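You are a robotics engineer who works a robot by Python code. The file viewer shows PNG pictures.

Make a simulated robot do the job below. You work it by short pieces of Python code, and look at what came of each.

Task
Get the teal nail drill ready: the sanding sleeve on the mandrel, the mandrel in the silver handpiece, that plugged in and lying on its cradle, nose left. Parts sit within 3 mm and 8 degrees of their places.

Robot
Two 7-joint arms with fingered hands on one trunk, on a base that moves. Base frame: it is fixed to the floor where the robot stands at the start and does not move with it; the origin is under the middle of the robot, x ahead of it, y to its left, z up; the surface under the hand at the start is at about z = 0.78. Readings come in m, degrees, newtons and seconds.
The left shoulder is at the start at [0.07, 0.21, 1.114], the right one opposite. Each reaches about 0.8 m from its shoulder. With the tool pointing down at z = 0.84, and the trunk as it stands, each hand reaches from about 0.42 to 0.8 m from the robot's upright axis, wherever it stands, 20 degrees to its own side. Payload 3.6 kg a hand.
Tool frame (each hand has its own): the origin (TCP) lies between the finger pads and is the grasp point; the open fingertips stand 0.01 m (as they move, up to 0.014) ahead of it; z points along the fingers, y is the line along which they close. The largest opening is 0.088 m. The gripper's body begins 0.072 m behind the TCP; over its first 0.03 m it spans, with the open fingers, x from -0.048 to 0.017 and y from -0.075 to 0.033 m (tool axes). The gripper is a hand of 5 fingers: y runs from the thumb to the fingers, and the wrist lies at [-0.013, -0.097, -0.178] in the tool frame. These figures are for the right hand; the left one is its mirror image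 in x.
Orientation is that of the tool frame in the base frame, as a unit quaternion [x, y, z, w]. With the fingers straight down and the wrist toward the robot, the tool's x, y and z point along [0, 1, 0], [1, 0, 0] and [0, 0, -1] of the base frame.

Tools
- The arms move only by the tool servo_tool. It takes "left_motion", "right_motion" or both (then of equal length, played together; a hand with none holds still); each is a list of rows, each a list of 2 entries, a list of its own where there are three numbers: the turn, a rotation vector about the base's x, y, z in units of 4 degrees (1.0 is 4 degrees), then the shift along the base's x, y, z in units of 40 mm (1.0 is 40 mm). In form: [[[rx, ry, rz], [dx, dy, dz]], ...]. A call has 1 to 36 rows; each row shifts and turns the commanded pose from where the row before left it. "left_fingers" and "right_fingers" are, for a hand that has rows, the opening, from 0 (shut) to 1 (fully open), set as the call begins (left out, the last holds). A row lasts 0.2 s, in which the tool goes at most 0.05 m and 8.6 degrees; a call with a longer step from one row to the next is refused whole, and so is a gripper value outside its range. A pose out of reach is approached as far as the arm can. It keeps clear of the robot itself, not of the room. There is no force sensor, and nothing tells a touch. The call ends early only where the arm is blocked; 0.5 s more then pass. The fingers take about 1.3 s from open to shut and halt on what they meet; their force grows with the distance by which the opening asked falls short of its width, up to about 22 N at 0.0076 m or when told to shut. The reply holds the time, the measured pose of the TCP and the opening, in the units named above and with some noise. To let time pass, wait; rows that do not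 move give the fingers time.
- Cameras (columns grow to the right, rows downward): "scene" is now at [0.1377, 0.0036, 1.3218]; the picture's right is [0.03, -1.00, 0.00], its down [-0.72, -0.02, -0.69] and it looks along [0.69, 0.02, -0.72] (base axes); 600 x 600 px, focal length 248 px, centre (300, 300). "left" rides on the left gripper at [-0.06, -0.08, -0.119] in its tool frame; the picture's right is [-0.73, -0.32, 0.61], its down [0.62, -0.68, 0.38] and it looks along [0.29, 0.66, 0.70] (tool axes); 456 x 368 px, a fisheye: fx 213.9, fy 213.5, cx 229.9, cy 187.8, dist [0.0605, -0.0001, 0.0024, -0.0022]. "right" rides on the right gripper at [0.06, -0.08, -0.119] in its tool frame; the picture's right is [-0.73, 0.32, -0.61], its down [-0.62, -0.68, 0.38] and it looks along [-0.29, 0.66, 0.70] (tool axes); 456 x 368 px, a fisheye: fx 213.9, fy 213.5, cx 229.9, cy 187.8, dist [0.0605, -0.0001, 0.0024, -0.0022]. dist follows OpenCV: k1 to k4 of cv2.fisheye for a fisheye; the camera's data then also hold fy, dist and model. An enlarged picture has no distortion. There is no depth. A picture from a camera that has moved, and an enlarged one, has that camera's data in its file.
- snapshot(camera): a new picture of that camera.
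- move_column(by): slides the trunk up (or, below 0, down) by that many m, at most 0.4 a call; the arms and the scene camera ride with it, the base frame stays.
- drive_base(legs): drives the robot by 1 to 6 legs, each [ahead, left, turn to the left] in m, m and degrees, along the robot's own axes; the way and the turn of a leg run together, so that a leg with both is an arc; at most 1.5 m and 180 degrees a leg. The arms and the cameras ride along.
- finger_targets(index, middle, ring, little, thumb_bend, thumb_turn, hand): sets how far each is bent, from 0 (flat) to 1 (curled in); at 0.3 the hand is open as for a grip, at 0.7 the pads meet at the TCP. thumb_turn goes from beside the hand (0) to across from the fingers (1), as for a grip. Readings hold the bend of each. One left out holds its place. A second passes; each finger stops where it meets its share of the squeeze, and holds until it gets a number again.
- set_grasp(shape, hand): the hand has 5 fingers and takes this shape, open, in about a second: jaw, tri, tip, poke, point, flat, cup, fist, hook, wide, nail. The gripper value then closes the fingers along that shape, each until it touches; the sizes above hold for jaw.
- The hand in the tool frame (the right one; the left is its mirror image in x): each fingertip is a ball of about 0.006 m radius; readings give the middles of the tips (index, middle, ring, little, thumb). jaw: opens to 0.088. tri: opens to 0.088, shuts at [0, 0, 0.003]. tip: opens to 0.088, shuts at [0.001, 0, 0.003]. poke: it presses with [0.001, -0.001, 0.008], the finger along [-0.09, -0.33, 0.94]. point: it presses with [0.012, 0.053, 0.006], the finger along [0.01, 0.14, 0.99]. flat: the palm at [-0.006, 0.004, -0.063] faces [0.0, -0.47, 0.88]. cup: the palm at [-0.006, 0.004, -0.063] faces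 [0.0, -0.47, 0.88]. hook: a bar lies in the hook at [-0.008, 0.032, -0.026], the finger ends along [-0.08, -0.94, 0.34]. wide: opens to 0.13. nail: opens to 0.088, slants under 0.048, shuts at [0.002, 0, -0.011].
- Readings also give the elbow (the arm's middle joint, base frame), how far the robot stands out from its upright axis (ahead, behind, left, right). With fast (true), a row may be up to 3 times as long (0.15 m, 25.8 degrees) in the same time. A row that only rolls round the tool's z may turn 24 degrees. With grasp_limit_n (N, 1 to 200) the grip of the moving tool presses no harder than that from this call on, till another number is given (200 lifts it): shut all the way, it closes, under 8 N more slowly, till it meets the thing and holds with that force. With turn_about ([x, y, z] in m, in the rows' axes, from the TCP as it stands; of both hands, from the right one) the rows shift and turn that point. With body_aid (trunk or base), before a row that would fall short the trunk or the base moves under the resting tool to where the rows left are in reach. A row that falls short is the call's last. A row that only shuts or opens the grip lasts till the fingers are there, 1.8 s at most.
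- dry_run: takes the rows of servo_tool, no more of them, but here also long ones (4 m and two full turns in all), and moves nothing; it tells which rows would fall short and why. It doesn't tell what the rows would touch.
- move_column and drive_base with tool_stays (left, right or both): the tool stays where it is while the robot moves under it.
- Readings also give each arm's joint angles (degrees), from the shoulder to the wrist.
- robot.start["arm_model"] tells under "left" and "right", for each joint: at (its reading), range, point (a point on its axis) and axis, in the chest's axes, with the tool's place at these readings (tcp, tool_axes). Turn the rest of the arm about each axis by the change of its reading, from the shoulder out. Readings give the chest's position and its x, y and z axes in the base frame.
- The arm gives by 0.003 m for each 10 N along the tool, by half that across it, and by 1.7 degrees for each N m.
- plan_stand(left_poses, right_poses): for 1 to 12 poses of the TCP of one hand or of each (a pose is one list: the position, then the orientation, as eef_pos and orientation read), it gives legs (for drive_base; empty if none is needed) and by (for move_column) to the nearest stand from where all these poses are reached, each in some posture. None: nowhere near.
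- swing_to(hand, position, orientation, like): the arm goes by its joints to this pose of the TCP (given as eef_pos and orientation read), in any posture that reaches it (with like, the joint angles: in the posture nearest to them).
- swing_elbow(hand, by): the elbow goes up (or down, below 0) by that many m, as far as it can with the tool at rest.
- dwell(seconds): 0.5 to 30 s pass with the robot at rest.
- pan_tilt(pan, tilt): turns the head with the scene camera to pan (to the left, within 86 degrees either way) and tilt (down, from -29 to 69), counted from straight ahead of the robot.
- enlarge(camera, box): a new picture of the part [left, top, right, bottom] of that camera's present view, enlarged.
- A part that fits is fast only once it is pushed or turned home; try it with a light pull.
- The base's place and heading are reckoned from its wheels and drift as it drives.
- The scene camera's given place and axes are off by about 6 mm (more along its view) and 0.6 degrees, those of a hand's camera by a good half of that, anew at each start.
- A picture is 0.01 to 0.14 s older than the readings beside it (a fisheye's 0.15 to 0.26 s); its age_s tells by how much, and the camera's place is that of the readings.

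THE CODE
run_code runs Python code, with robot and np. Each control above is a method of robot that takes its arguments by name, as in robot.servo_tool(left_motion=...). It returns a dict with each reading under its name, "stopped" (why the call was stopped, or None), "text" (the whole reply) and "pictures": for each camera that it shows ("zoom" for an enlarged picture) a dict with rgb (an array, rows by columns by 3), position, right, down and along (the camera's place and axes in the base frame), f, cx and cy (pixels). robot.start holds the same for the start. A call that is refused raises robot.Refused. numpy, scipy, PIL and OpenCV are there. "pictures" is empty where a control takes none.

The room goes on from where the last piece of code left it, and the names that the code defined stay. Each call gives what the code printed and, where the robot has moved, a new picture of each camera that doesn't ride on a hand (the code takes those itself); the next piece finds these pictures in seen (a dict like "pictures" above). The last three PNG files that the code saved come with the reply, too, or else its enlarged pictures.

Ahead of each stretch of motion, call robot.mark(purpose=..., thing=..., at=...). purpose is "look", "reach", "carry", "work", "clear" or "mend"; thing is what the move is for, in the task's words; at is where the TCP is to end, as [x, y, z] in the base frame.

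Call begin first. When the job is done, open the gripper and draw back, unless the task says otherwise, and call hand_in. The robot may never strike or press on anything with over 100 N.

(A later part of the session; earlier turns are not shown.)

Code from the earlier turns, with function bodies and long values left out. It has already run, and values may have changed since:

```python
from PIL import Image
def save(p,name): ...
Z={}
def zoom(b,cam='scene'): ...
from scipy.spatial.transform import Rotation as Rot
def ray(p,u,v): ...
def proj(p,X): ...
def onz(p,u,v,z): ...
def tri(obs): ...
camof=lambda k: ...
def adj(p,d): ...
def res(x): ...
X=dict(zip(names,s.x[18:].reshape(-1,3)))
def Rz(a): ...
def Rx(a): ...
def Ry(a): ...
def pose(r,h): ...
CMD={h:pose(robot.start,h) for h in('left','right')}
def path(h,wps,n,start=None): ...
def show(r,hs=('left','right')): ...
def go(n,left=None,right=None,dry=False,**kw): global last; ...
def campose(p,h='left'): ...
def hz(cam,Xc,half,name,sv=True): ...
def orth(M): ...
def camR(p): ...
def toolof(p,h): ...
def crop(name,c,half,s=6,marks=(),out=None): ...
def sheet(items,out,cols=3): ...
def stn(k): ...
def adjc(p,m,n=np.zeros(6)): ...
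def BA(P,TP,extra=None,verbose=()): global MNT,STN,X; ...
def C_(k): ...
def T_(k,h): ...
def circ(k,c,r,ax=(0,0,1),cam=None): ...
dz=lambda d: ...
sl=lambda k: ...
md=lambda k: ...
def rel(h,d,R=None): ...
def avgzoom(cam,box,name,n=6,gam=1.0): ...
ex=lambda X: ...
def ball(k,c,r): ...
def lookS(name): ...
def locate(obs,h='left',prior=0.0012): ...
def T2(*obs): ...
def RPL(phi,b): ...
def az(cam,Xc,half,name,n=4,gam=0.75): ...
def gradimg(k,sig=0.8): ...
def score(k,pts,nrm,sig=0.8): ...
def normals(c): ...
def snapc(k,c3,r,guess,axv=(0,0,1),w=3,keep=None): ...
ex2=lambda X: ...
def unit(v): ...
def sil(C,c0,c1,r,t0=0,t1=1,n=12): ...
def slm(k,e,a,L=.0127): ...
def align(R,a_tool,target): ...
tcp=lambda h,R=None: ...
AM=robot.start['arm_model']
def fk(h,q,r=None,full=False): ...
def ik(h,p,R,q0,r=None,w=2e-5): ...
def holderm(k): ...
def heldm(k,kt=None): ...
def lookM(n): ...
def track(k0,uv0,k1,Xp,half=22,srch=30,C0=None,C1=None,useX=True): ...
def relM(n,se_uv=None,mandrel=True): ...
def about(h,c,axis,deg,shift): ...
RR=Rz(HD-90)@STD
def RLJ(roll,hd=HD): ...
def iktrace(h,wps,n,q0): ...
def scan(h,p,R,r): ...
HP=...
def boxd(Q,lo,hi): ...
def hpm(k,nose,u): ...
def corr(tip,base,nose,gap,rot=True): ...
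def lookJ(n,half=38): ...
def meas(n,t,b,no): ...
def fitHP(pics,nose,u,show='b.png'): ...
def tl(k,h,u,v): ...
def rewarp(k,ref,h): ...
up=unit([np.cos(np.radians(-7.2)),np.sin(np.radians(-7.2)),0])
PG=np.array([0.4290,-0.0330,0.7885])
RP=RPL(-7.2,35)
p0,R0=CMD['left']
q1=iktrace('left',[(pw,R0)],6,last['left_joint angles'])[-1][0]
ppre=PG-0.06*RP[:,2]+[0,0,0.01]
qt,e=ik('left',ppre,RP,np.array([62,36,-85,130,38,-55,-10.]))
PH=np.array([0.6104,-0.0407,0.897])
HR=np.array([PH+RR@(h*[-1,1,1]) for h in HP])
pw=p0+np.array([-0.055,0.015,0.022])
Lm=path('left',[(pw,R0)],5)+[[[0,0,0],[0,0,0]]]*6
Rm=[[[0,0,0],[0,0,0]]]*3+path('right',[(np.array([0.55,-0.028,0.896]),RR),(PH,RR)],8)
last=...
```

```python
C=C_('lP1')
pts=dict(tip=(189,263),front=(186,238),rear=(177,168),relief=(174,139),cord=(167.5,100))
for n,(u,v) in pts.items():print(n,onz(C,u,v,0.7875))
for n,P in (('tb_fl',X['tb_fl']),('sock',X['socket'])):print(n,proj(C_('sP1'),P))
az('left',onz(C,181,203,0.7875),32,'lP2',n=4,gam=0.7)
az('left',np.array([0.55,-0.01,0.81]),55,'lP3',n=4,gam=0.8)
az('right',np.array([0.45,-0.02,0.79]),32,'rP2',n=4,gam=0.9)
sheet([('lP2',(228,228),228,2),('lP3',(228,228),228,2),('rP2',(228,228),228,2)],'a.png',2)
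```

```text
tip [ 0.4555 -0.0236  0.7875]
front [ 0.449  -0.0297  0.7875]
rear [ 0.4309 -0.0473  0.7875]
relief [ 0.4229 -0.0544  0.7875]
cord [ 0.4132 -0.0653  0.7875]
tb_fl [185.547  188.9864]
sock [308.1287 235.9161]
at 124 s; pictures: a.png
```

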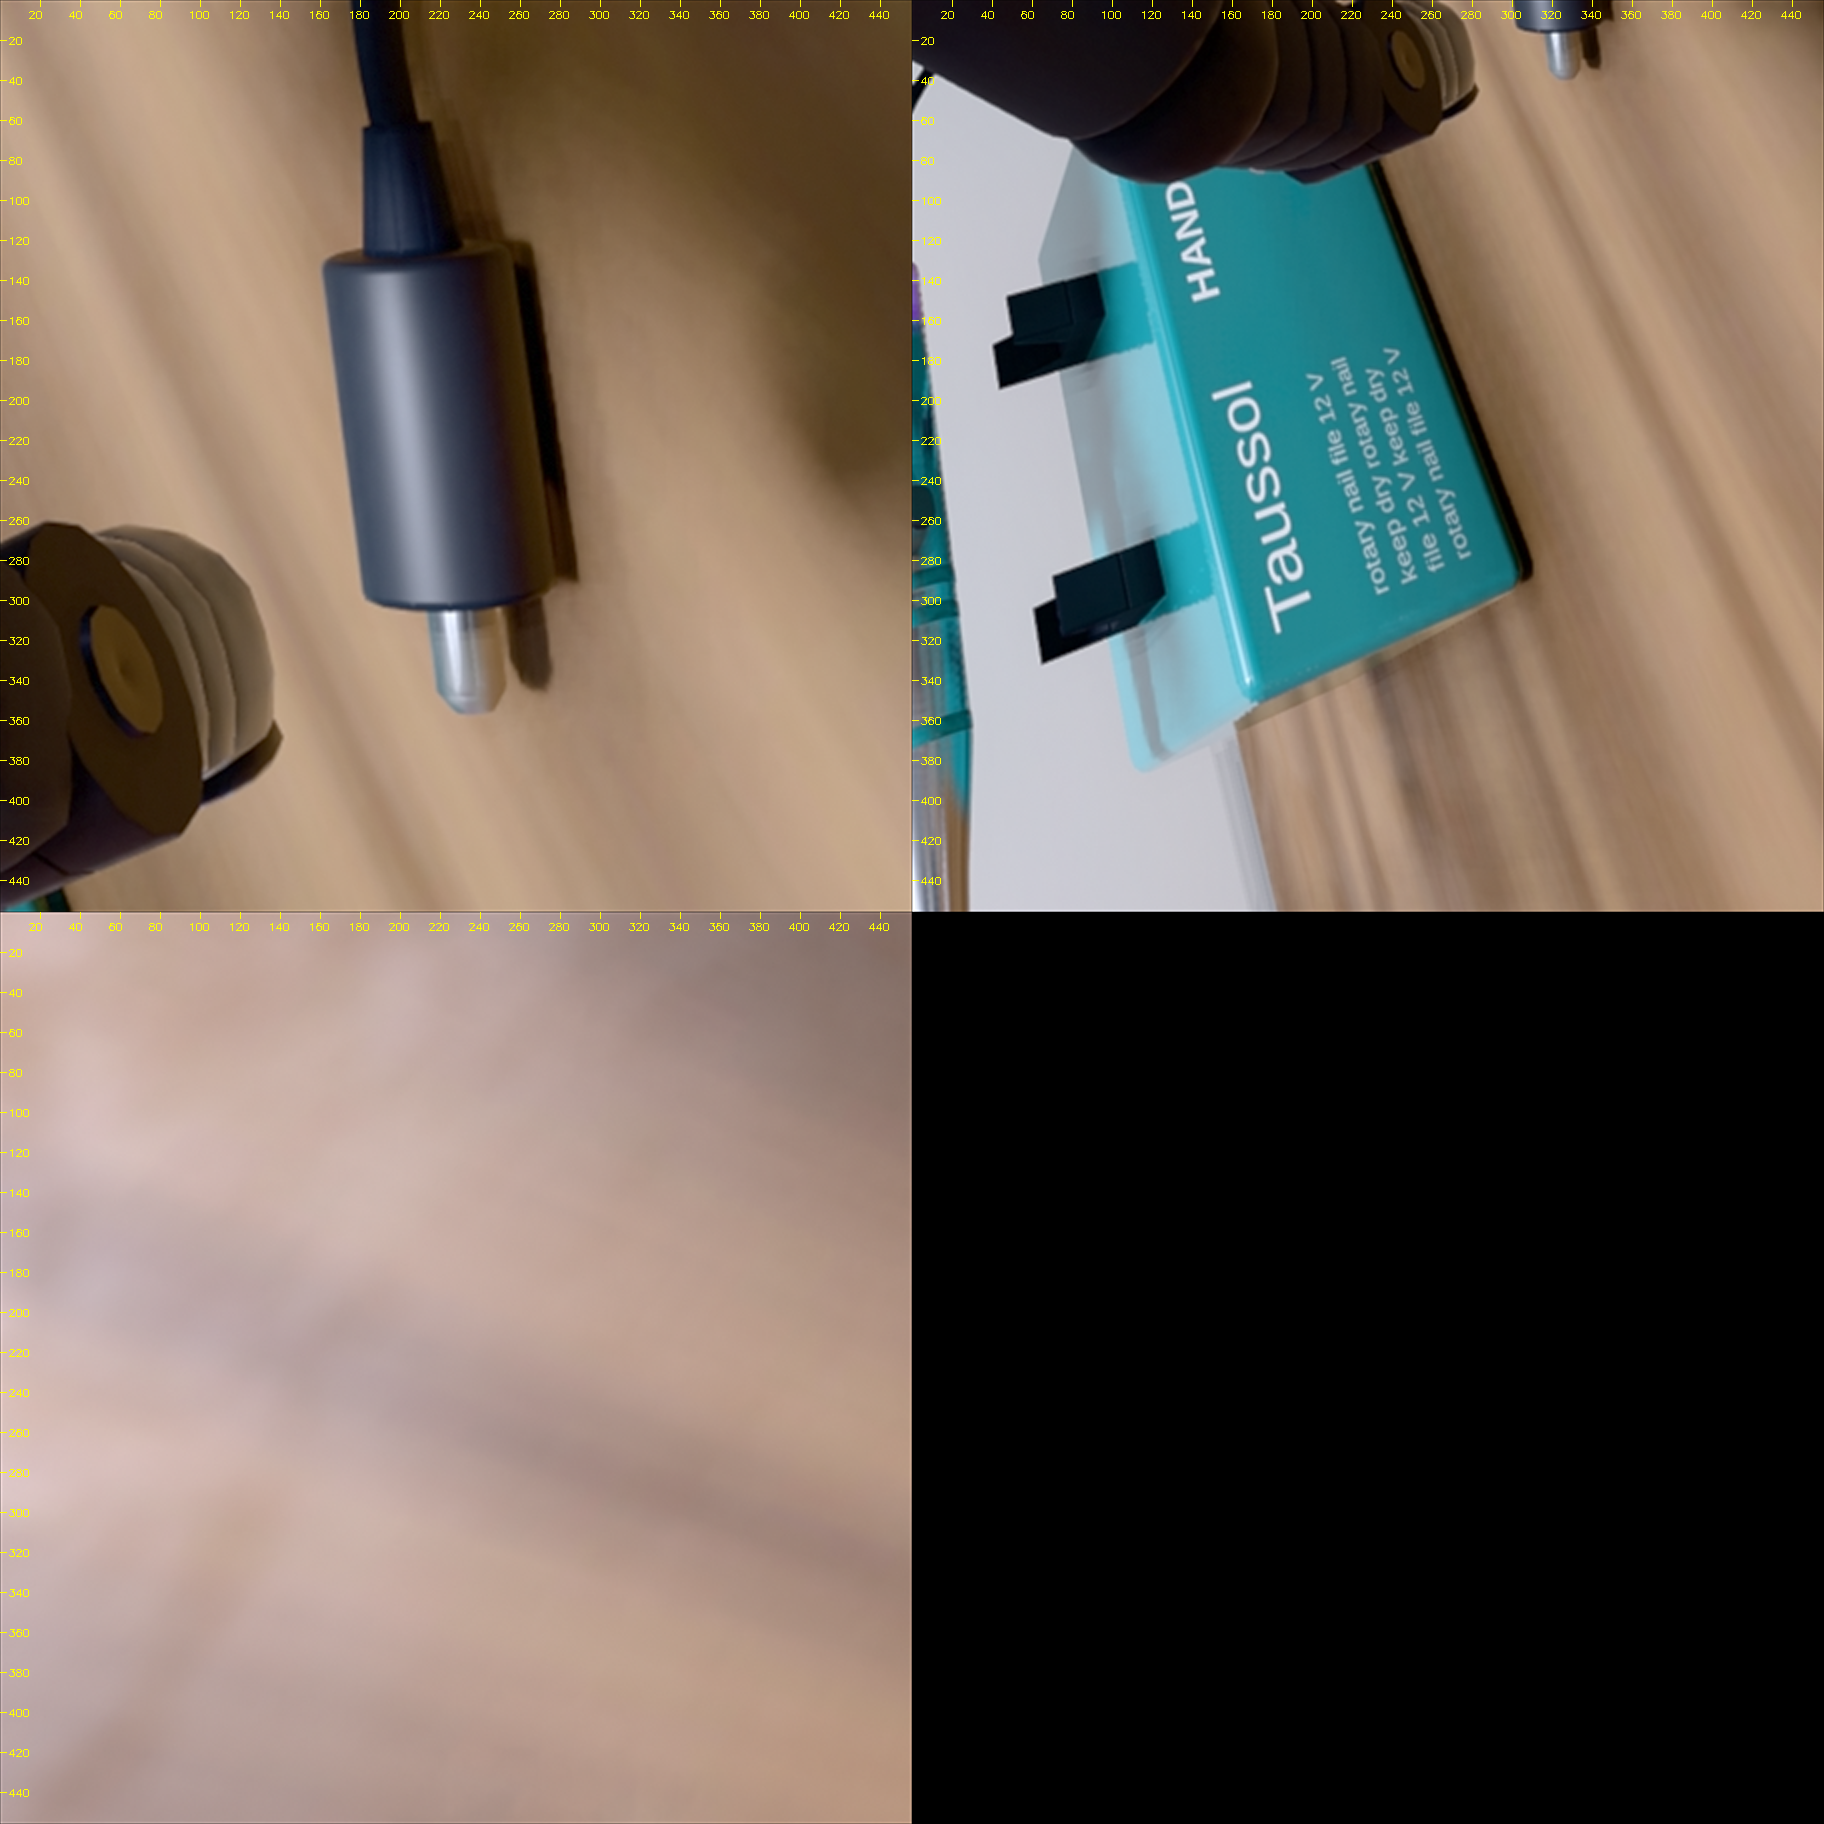

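```python
def plugm(k,f,u,r=0.007,L=0.026):
    C=C_(k)
    return sil(C,f-u*0.001,f-u*(L-0.001),r,n=20)+sil(C,f+u*0.002,f+u*0.006,0.0025,n=6)+sil(C,f-u*(L+0.004),f-u*(L+0.009),0.0028,n=5)+[circ(k,f,r,u),circ(k,f-u*L,r,u),circ(k,f+u*0.009,0.0012,u)]
C=C_('lP2')
e=[onz(C,*p,0.7875) for p in [(209.5,135),(228.5,292),(236,355),(199,62)]];print(e)
hd=np.degrees(np.arctan2(*(e[2]-e[3])[[1,0]]));print(hd, np.degrees(np.arctan2(*(e[1]-e[0])[[1,0]])))
u_=np.array([np.cos(np.radians(hd)),np.sin(np.radians(hd)),0]);f_=e[2]-u_*0.009
crop('lP2',(228,228),228,2,plugm('lP2',f_,u_),out='a.png')
g=f_-u_*0.0175+[0,0,0.001];print(g)
for b in (25,35):
  for phi in (30,hd):
    Rg=RPL(phi,b);w=[(g-0.03*Rg[:,2]+[0,0,0.005],Rg),(g,Rg)]
    tr=iktrace('left',w,12,last['left_joint angles']);q,er,p,R=tr[-1];P=fk('left',q,full=True)[2]
    print(b,phi,q.round(0),max(t[1] for t in tr),'elbow',P[3].round(2),'wrist',P[5].round(2),'cam',(g+Rg@[-0.06,-0.08,-0.119]).round(3))
    go(12,left=w,dry=True)
```

```text
[array([ 0.4309, -0.0464,  0.7875]), array([ 0.4483, -0.0298,  0.7875]), array([ 0.4553, -0.0233,  0.7875]), array([ 0.4229, -0.0545,  0.7875])]
43.96994146818125 43.43500364907525
[ 0.4362 -0.0417  0.7885]
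25 30 [ 51.  22. -82. 117.  17. -75.  23.] 3.656168207027529e-06 elbow [0.3  0.3  0.93] wrist [0.33 0.01 0.96] cam [ 0.306 -0.025  0.871]
every row is in reach
left fingertips at the last pose, as now bent (base frame): [[0.451, -0.065, 0.786], [0.426, -0.044, 0.827], [0.433, -0.037, 0.839], [0.438, -0.032, 0.848], [0.423, -0.016, 0.786]]
25 43.96994146818125 [  79.   14. -110.  114.   25.  -78.   62.] 1.8566367103079375e-05 elbow [0.37 0.26 1.04] wrist [ 0.32 -0.02  0.96] cam [ 0.305 -0.057  0.871]
every row is in reach
left fingertips at the last pose, as now bent (base frame): [[0.457, -0.061, 0.786], [0.427, -0.047, 0.827], [0.432, -0.038, 0.839], [0.436, -0.032, 0.848], [0.417, -0.02, 0.786]]
35 30 [  74.   17. -109.  117.   14.  -76.   46.] 2.5767238144609663e-05 elbow [0.36 0.27 1.02] wrist [ 0.31 -0.    0.94] cam [ 0.295 -0.031  0.852]
every row is in reach
left fingertips at the last pose, as now bent (base frame): [[0.452, -0.065, 0.786], [0.42, -0.047, 0.825], [0.425, -0.041, 0.838], [0.429, -0.038, 0.848], [0.423, -0.016, 0.786]]
35 43.96994146818125 [  94.    0. -127.  113.   30.  -79.   78.] 2.8323178397040565e-05 elbow [0.38 0.19 1.11] wrist [ 0.3  -0.04  0.94] cam [ 0.296 -0.066  0.852]
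every row is in reach
left fingertips at the last pose, as now bent (base frame): [[0.457, -0.061, 0.786], [0.422, -0.051, 0.824], [0.426, -0.044, 0.838], [0.429, -0.04, 0.848], [0.418, -0.02, 0.786]]
at 124 s; pictures: scene, a.png
```

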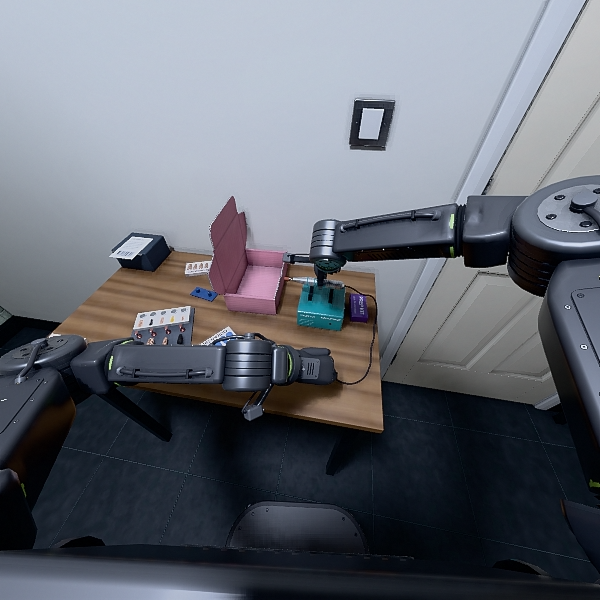

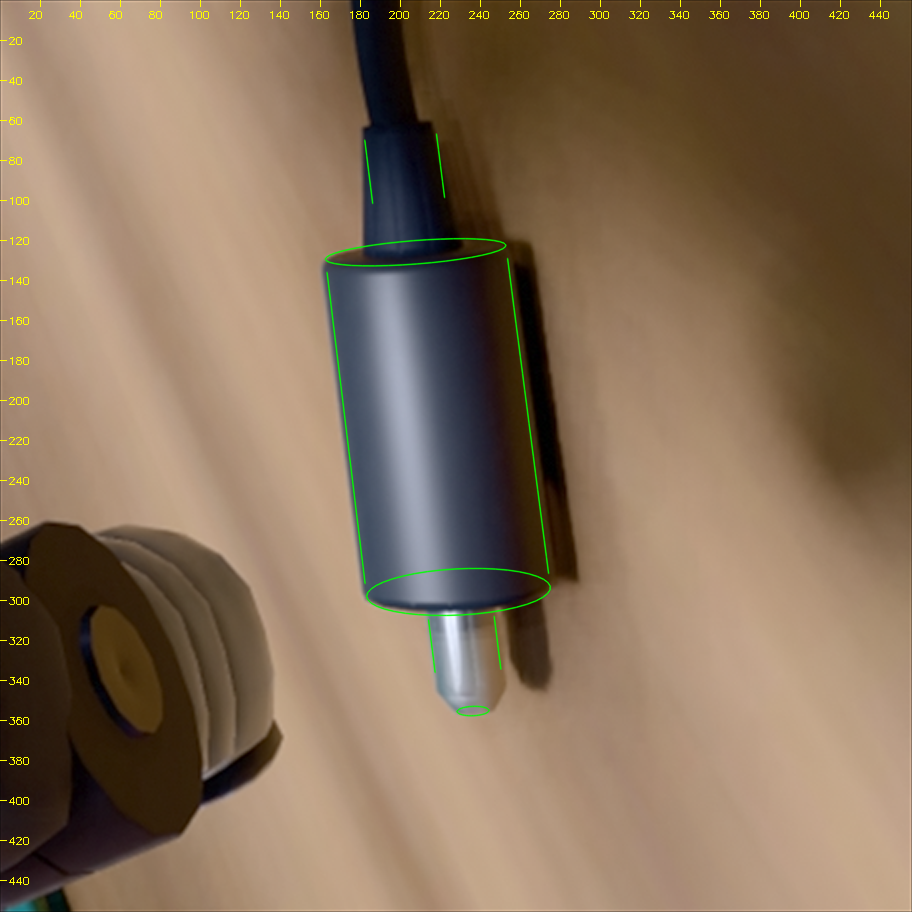

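```python
print(last['left_fingertips'])
B_=33
RG=RPL(43.7,B_)
gb=f_-u_*0.0175   # where the ball centres go
g=gb+[0,0,0.0005]-0.003*RG[:,2];print(g)
w=[(g+[0,0,0.016]-0.006*u_,RG)]
go(10,left=w,dry=True)
robot.mark(purpose='reach',thing='plug',at=list(g))
go(10,left=w,left_fingers=0.36)
last=robot.dwell(seconds=0.5);show(last,['left','right']);print(last['left_fingertips'])
az('left',gb,45,'lP4',n=4,gam=0.7)
p,R=T_('lP4','left');print(p)
crop('lP4',(228,228),228,2,plugm('lP4',f_,u_)+[ball('lP4',p+R@np.array(t),0.006) for t in (last['left_fingertips'][0],last['left_fingertips'][4])],out='b.png');None
```

```text
[[0.0, 0.0288, 0.0035], [0.0071, -0.0023, -0.0385], [0.0212, -0.006, -0.0462], [0.0309, -0.0069, -0.0513], [0.0001, -0.0294, 0.0028]]
[ 0.435  -0.0429  0.7905]
every row is in reach
left fingertips at the last pose, as now bent (base frame): [[0.451, -0.066, 0.804], [0.417, -0.056, 0.843], [0.421, -0.048, 0.856], [0.425, -0.043, 0.866], [0.412, -0.025, 0.804]]
t 126.8 stopped None
left [ 0.4308 -0.0486  0.8061] err mm [ 0.1 -1.6 -0.4] deg [ 0.12 -0.03  0.19] gap 0.0329 q [90.7, 3.9, -120.4, 115.2, 29.8, -81.5, 72.4]
t 127.3 stopped None
left [ 0.4311 -0.0487  0.8071] err mm [ 0.4 -1.7  0.6] deg [ 0.12 -0.03  0.19] gap 0.0329 q [90.8, 4.0, -120.4, 115.3, 29.7, -81.5, 72.4]
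right [ 0.6141 -0.0409  0.8958] err mm [ 3.7 -0.2 -1.2] deg [ 0.17  0.15 -0.06] gap 0.0149 q [106.8, 14.9, -121.8, 86.2, 68.1, -57.9, 90.1]
[[-0.0001, 0.0226, 0.0026], [0.0071, -0.0023, -0.0385], [0.0212, -0.006, -0.0462], [0.0313, -0.0076, -0.0522], [0.0001, -0.022, 0.002]]
[ 0.4316 -0.0475  0.8076]
at 127 s; pictures: scene, b.png
```

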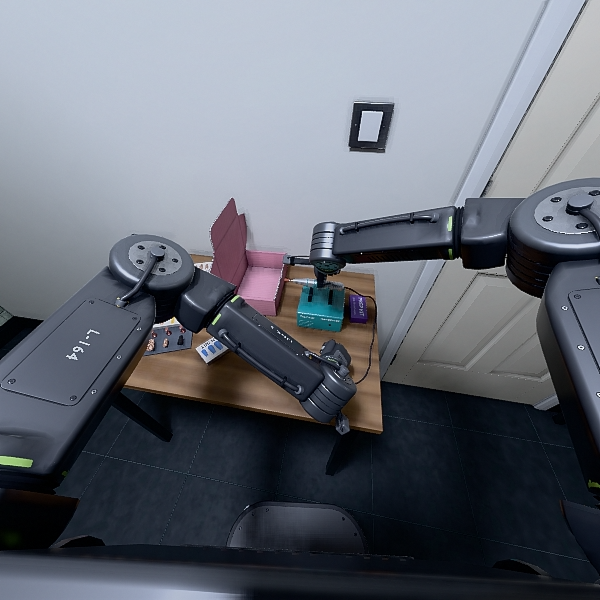

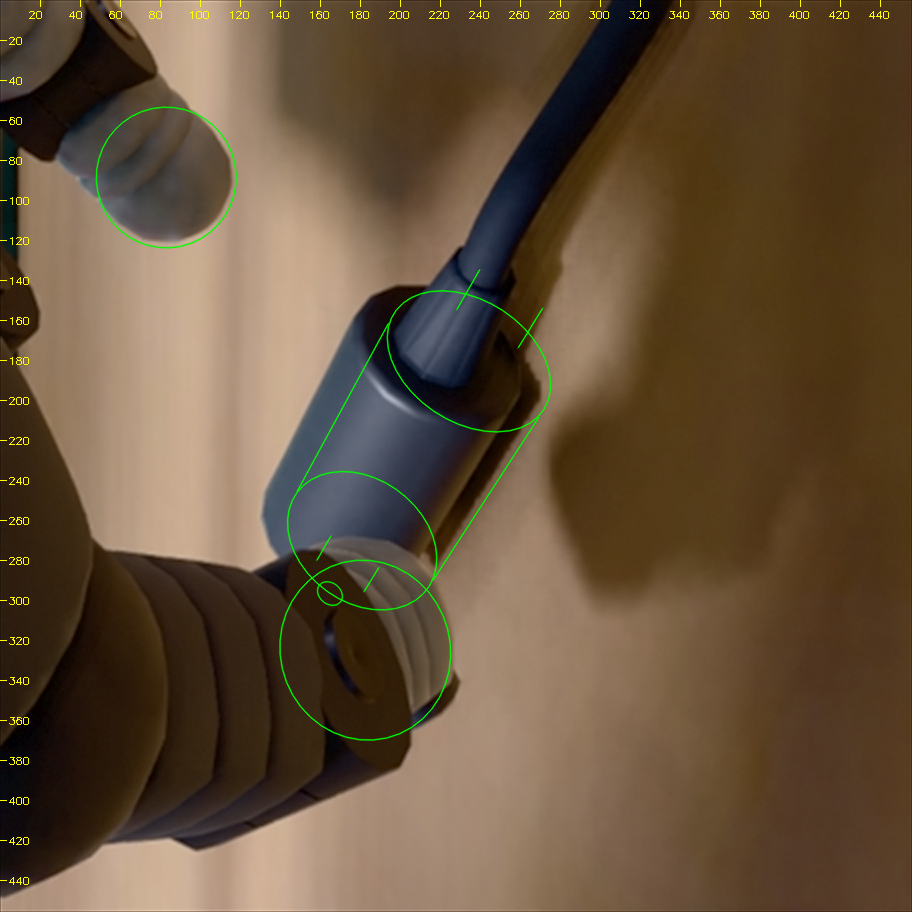

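```python
print(T2(('lP2',208.5,128),('lP4',220,178)),T2(('lP2',199,63),('lP4',243,133)))
az('left',np.array([0.55,-0.01,0.81]),50,'lP5',n=4,gam=0.8)
def basem(k):
    C=C_(k);o=[]
    for a,b in (('tb_fl','tb_fr'),('tb_fl','tb_bl')):o.append(np.array([proj(C,X[a]+(X[b]-X[a])*t) for t in np.linspace(0,1,8)]))
    lo=lambda n:np.r_[X[n][:2],0.7805]
    o.append(np.array([proj(C,lo('tb_fl')+(lo('tb_fr')-lo('tb_fl'))*t) for t in np.linspace(0,1,8)]))
    for n in('tb_fl','tb_fr'):o.append(np.array([proj(C,lo(n)+(X[n]-lo(n))*t) for t in np.linspace(0,1,8)]))
    o.append(circ(k,X['socket'],0.0035,up))
    return o+[proj(C,X[n]) for n in('cL_b1','cL_b2','cR_b1','cR_b2','cL_f2','cR_f2')]
sheet([('lP3',(228,228),228,2,basem('lP3')),('lP5',(228,228),228,2,basem('lP5')),('lH5',(228,228),228,2,basem('lH5'))],'a.png',2)
Image.fromarray(Z['lP5']['full']['rgb']).resize((912,736),Image.BICUBIC).save('c.png')
```

```text
(array([ 0.431 , -0.0476,  0.7882]), [0.0012, 0.0012]) (array([ 0.4245, -0.0553,  0.7877]), [0.0011, 0.0011])
at 127 s; pictures: a.png, c.png
```

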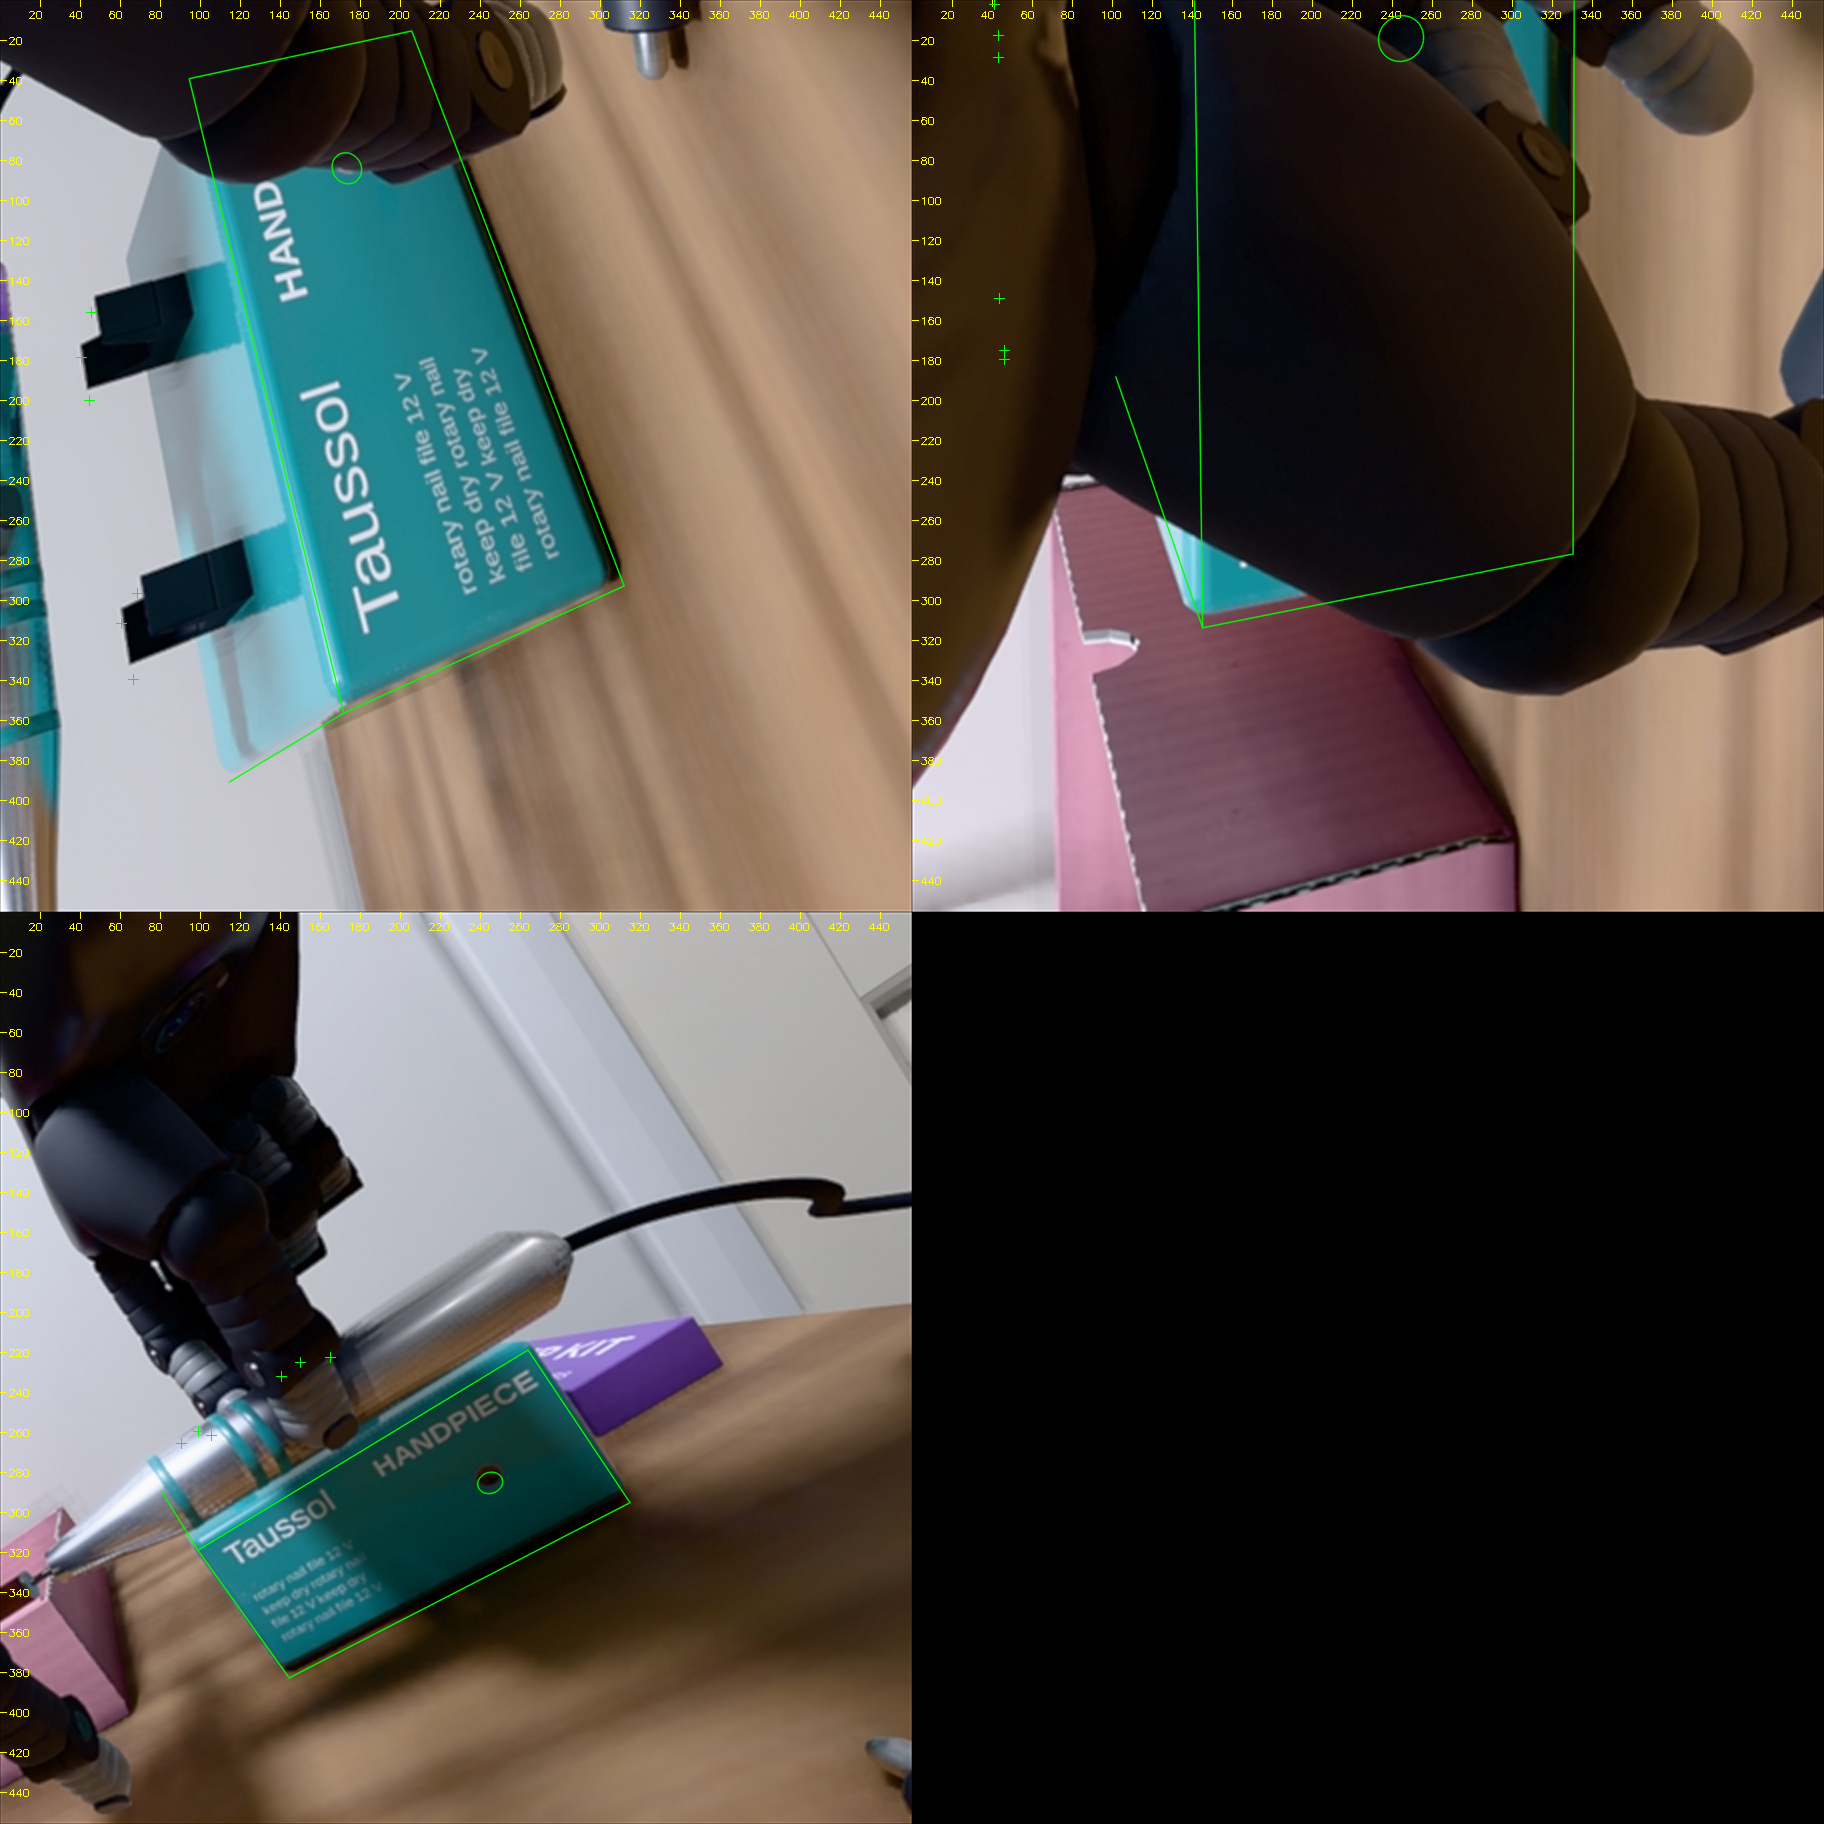

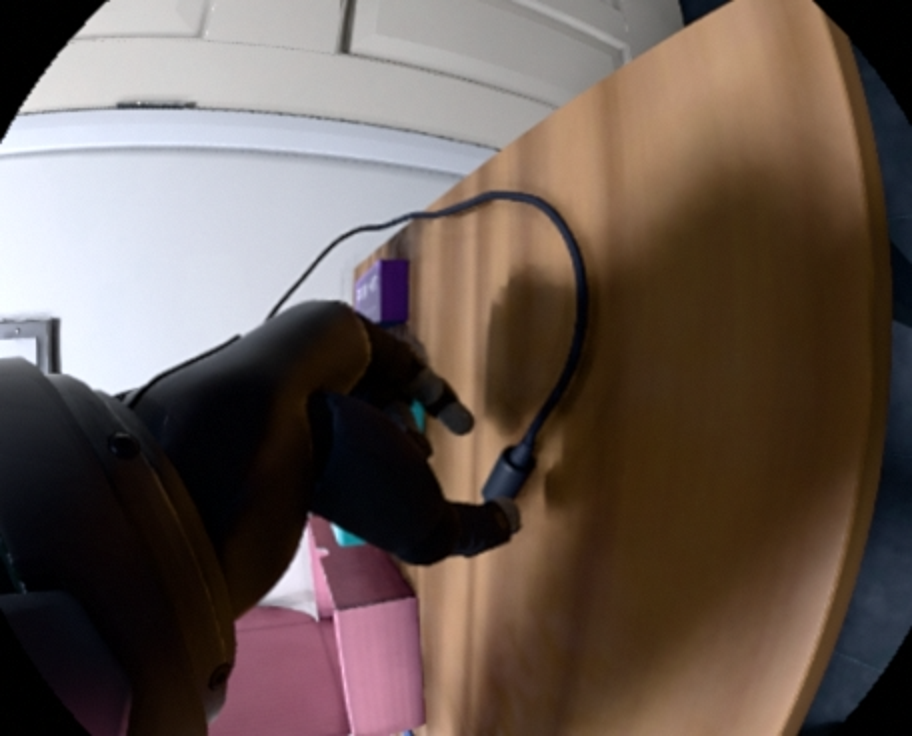

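```python
for n in ('pk_fr_top','pk_fr_bot','tb_fl','pk_br_top'):print(n,proj(C_('lP5'),X[n]))
az('left',X['pk_fr_bot']+[0,0,0.03],36,'lP6',n=4,gam=0.8)
sheet([('lP6',(228,228),228,2,[proj(C_('lP6'),X[n]) for n in ('pk_fr_top','pk_fr_bot','tb_fl','pk_fl_bot')])],'a.png',1)
C=C_('lP4')
for z in (0.7865,0.7875,0.7885,0.7895):
    r_=onz(C,220,178,z);print(z,r_,onz(C,243,133,z),R.T@(r_-p))
```

```text
pk_fr_top [120.8078 473.5201]
pk_fr_bot [303.4407 422.0396]
tb_fl [144.8423 313.4122]
pk_br_top [ 70.1584 249.9407]
0.7865 [ 0.4358 -0.047   0.7865] [ 0.4283 -0.0551  0.7865] [-0.0087  0.0026  0.0195]
0.7875 [ 0.4343 -0.0473  0.7875] [ 0.4268 -0.0553  0.7875] [-0.0092  0.0017  0.0179]
0.7885 [ 0.4327 -0.0476  0.7885] [ 0.4253 -0.0555  0.7885] [-0.0098  0.0008  0.0164]
0.7895 [ 0.4311 -0.0479  0.7895] [ 0.4238 -0.0557  0.7895] [-0.0104 -0.      0.0148]
at 127 s; pictures: a.png
```

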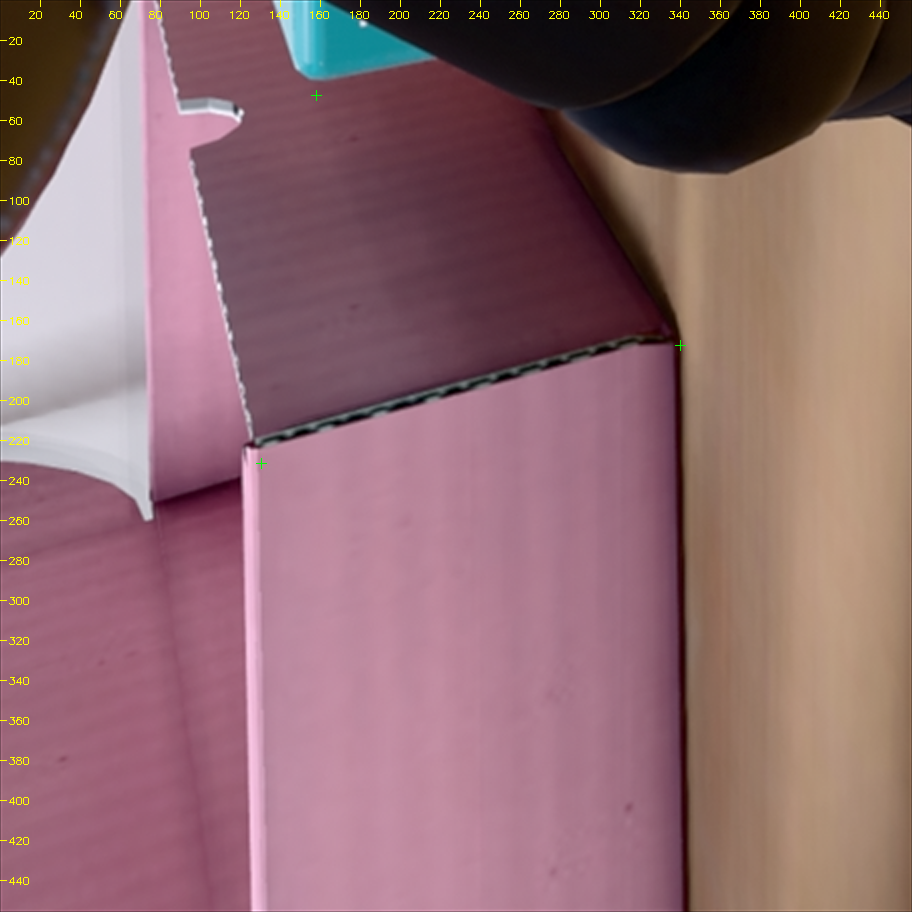

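```python
gb=np.array([0.4335,-0.0474,0.788])+0.0085*u_
g=gb+[0,0,0.0001]-0.0025*RG[:,2];d=g-p;print(d)
go(4,left=[rel('left',d*[0.7,0.7,0.45]),rel('left',d)])
az('left',gb,45,'lP7',n=3,gam=0.7)
p,R=T_('lP7','left');print(p,g)
r_=gb-0.0085*u_;r_[2]=0.788
crop('lP7',(228,228),228,2,plugm('lP7',r_+0.026*u_,u_)+[ball('lP7',p+R@np.array(t),0.006) for t in (last['left_fingertips'][0],last['left_fingertips'][4])],out='b.png');None
```

```text
[ 0.007   0.0051 -0.0174]
t 128.5 stopped None
left [ 0.4361 -0.0418  0.7901] err mm [-1.6  0.2  0.9] deg [ 0.12 -0.03  0.19] gap 0.0329 q [88.8, 4.6, -122.1, 113.6, 27.1, -80.0, 72.6]
[ 0.4358 -0.042   0.79  ] [ 0.4386 -0.0424  0.7902]
at 129 s; pictures: scene, b.png
```

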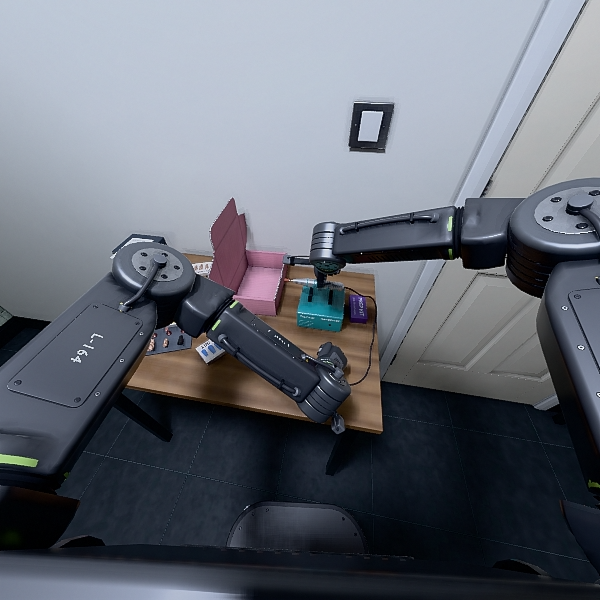

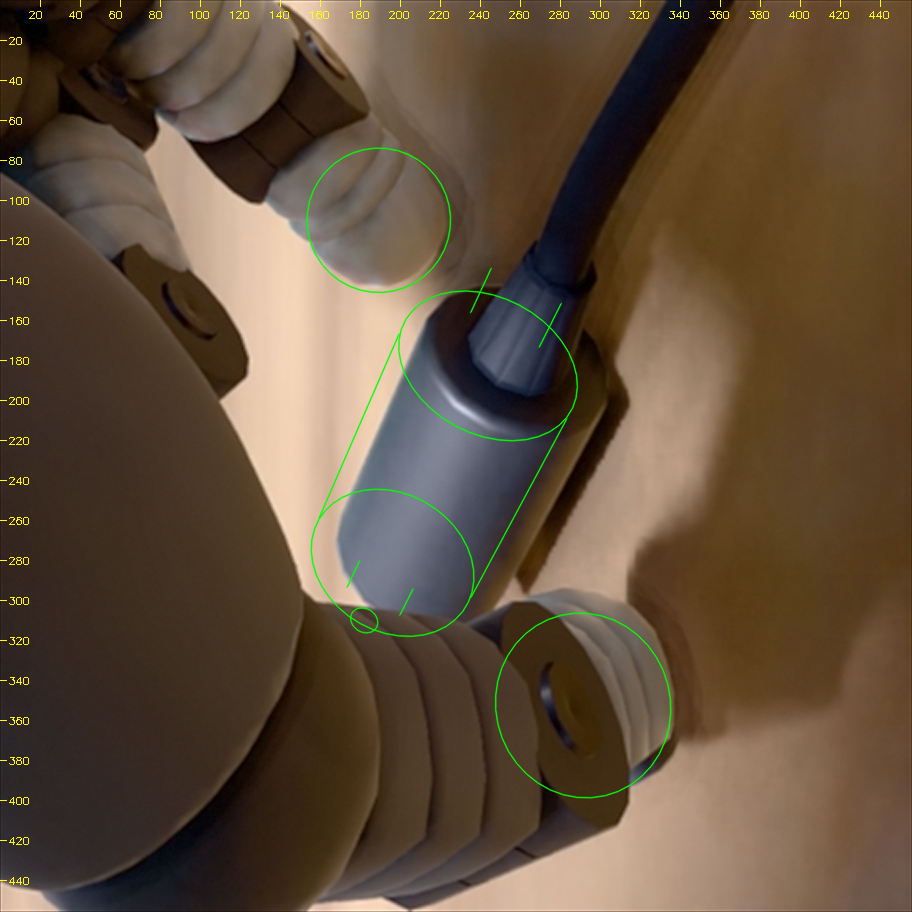

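```python
go(4,left=[rel('left',[0,0,-0.0006])],left_fingers=0.0,grasp_limit_n=7)
print(last['left_fingertips'])
az('left',gb,45,'lP8',n=3,gam=0.7)
p,R=T_('lP8','left');print(p,g)
crop('lP8',(228,228),228,2,[ball('lP8',p+R@np.array(t),0.006) for t in (last['left_fingertips'][0],last['left_fingertips'][4])],out='b.png');None
```

```text
t 130.4 stopped None
left [ 0.4373 -0.0426  0.789 ] err mm [-0.4 -0.6  0.4] deg [ 0.02 -0.07  0.16] gap 0.0125 q [88.8, 4.7, -122.1, 113.4, 27.1, -79.8, 72.4]
[[0.0001, 0.0121, 0.0032], [0.0064, -0.0034, -0.0416], [0.0207, -0.0061, -0.0487], [0.0301, -0.0067, -0.0544], [0.0009, -0.0114, 0.0019]]
[ 0.437  -0.0431  0.7883] [ 0.4386 -0.0424  0.7902]
at 130 s; pictures: scene, b.png
```

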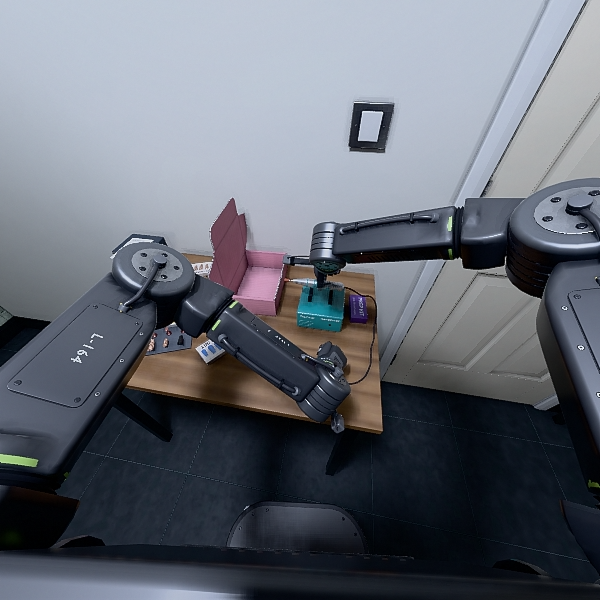

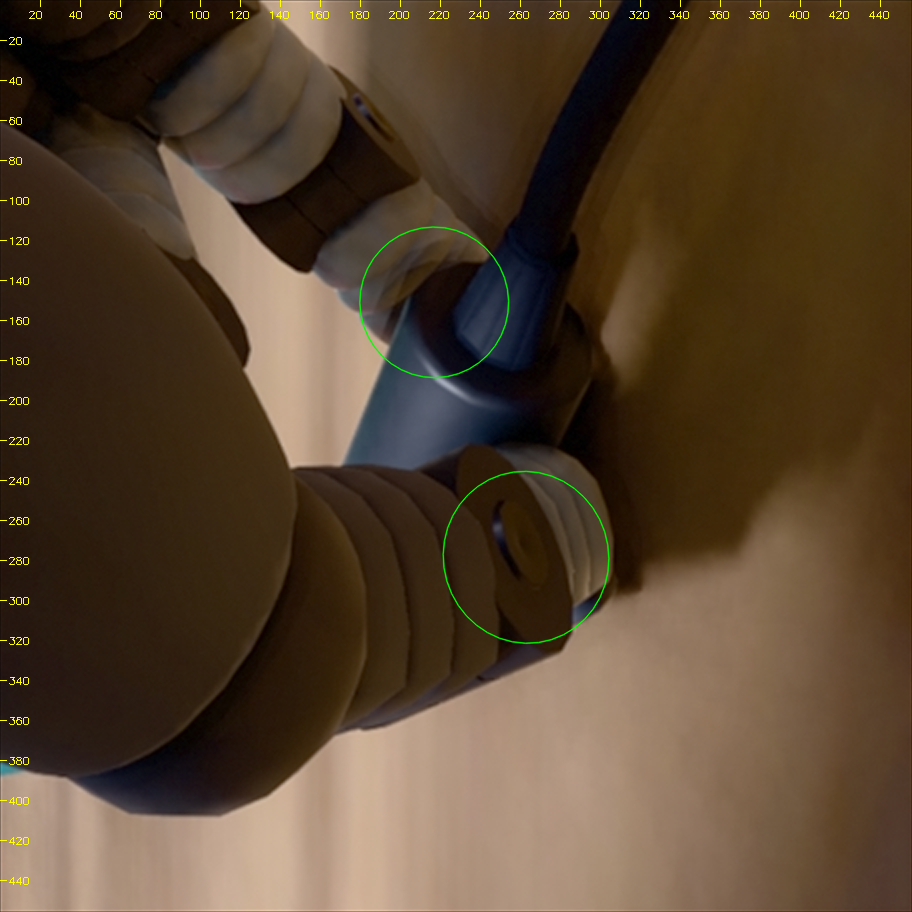

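```python
RI=RPL(-7.3,B_)
pin_t=np.array([0,0,0.0025])+RG.T@(u_*0.0265+[0,0,0.001])
ppi=X['socket']-0.015*up-RI@pin_t;phome=X['socket']+0.0095*up-RI@pin_t;print(ppi,phome)
w=[rel('left',[0.002,0,0.016]),(np.array([0.465,-0.053,0.813]),RPL(14,B_)),(ppi,RI)]
r=go(14,left=w+[(phome+0.008*up,RI)],dry=True)
if 'every row' in r['text']:
    robot.mark(purpose='carry',thing='plug',at=list(ppi))
    go(13,left=w,left_fingers=0.0,grasp_limit_n=14)
    last=robot.dwell(seconds=0.5);show(last,['left','right']);print(last['left_fingertips'])
    JS=X['socket']-0.012*up
    az('left',JS-0.02*up,55,'lS0',n=4,gam=0.7);az('right',JS,34,'rS0',n=4,gam=0.8);az('scene',JS,50,'sS0',n=3)
    sheet([('lS0',(228,228),228,2),('rS0',(228,228),228,2)],'a.png',2)
    Image.fromarray(np.hstack([Z['lS0']['full']['rgb'],Z['rS0']['full']['rgb']])).resize((1824,736),Image.BICUBIC).save('c.png')
    crop('sS0',(300,300),300,2,out='d.png');None
```

```text
[ 0.5033 -0.0609  0.8106] [ 0.5276 -0.064   0.8106]
every row is in reach
left fingertips at the last pose, as now bent (base frame): [[0.536, -0.077, 0.808], [0.518, -0.06, 0.85], [0.527, -0.058, 0.863], [0.532, -0.058, 0.872], [0.538, -0.054, 0.809]]
t 133.6 stopped None
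left [ 0.5034 -0.0609  0.811 ] err mm [0.1 0.  0.4] deg [0.14 0.15 0.4 ] gap 0.0118 q [100.3, 15.3, -129.9, 102.9, 22.6, -17.2, 37.0]
t 134.1 stopped None
left [ 0.5035 -0.0608  0.8111] err mm [0.2 0.1 0.5] deg [0.17 0.04 0.29] gap 0.0118 q [100.3, 15.3, -129.9, 103.0, 22.6, -17.3, 37.0]
right [ 0.6141 -0.0406  0.8958] err mm [ 3.7  0.1 -1.2] deg [ 0.17  0.15 -0.06] gap 0.0149 q [107.5, 14.8, -122.1, 86.3, 68.8, -57.8, 90.0]
[[0.0001, 0.0121, 0.0032], [0.0069, -0.0016, -0.049], [0.0211, -0.0038, -0.055], [0.031, -0.0054, -0.0589], [0.0009, -0.0114, 0.0019]]
at 134 s; pictures: scene, a.png, c.png, d.png
```

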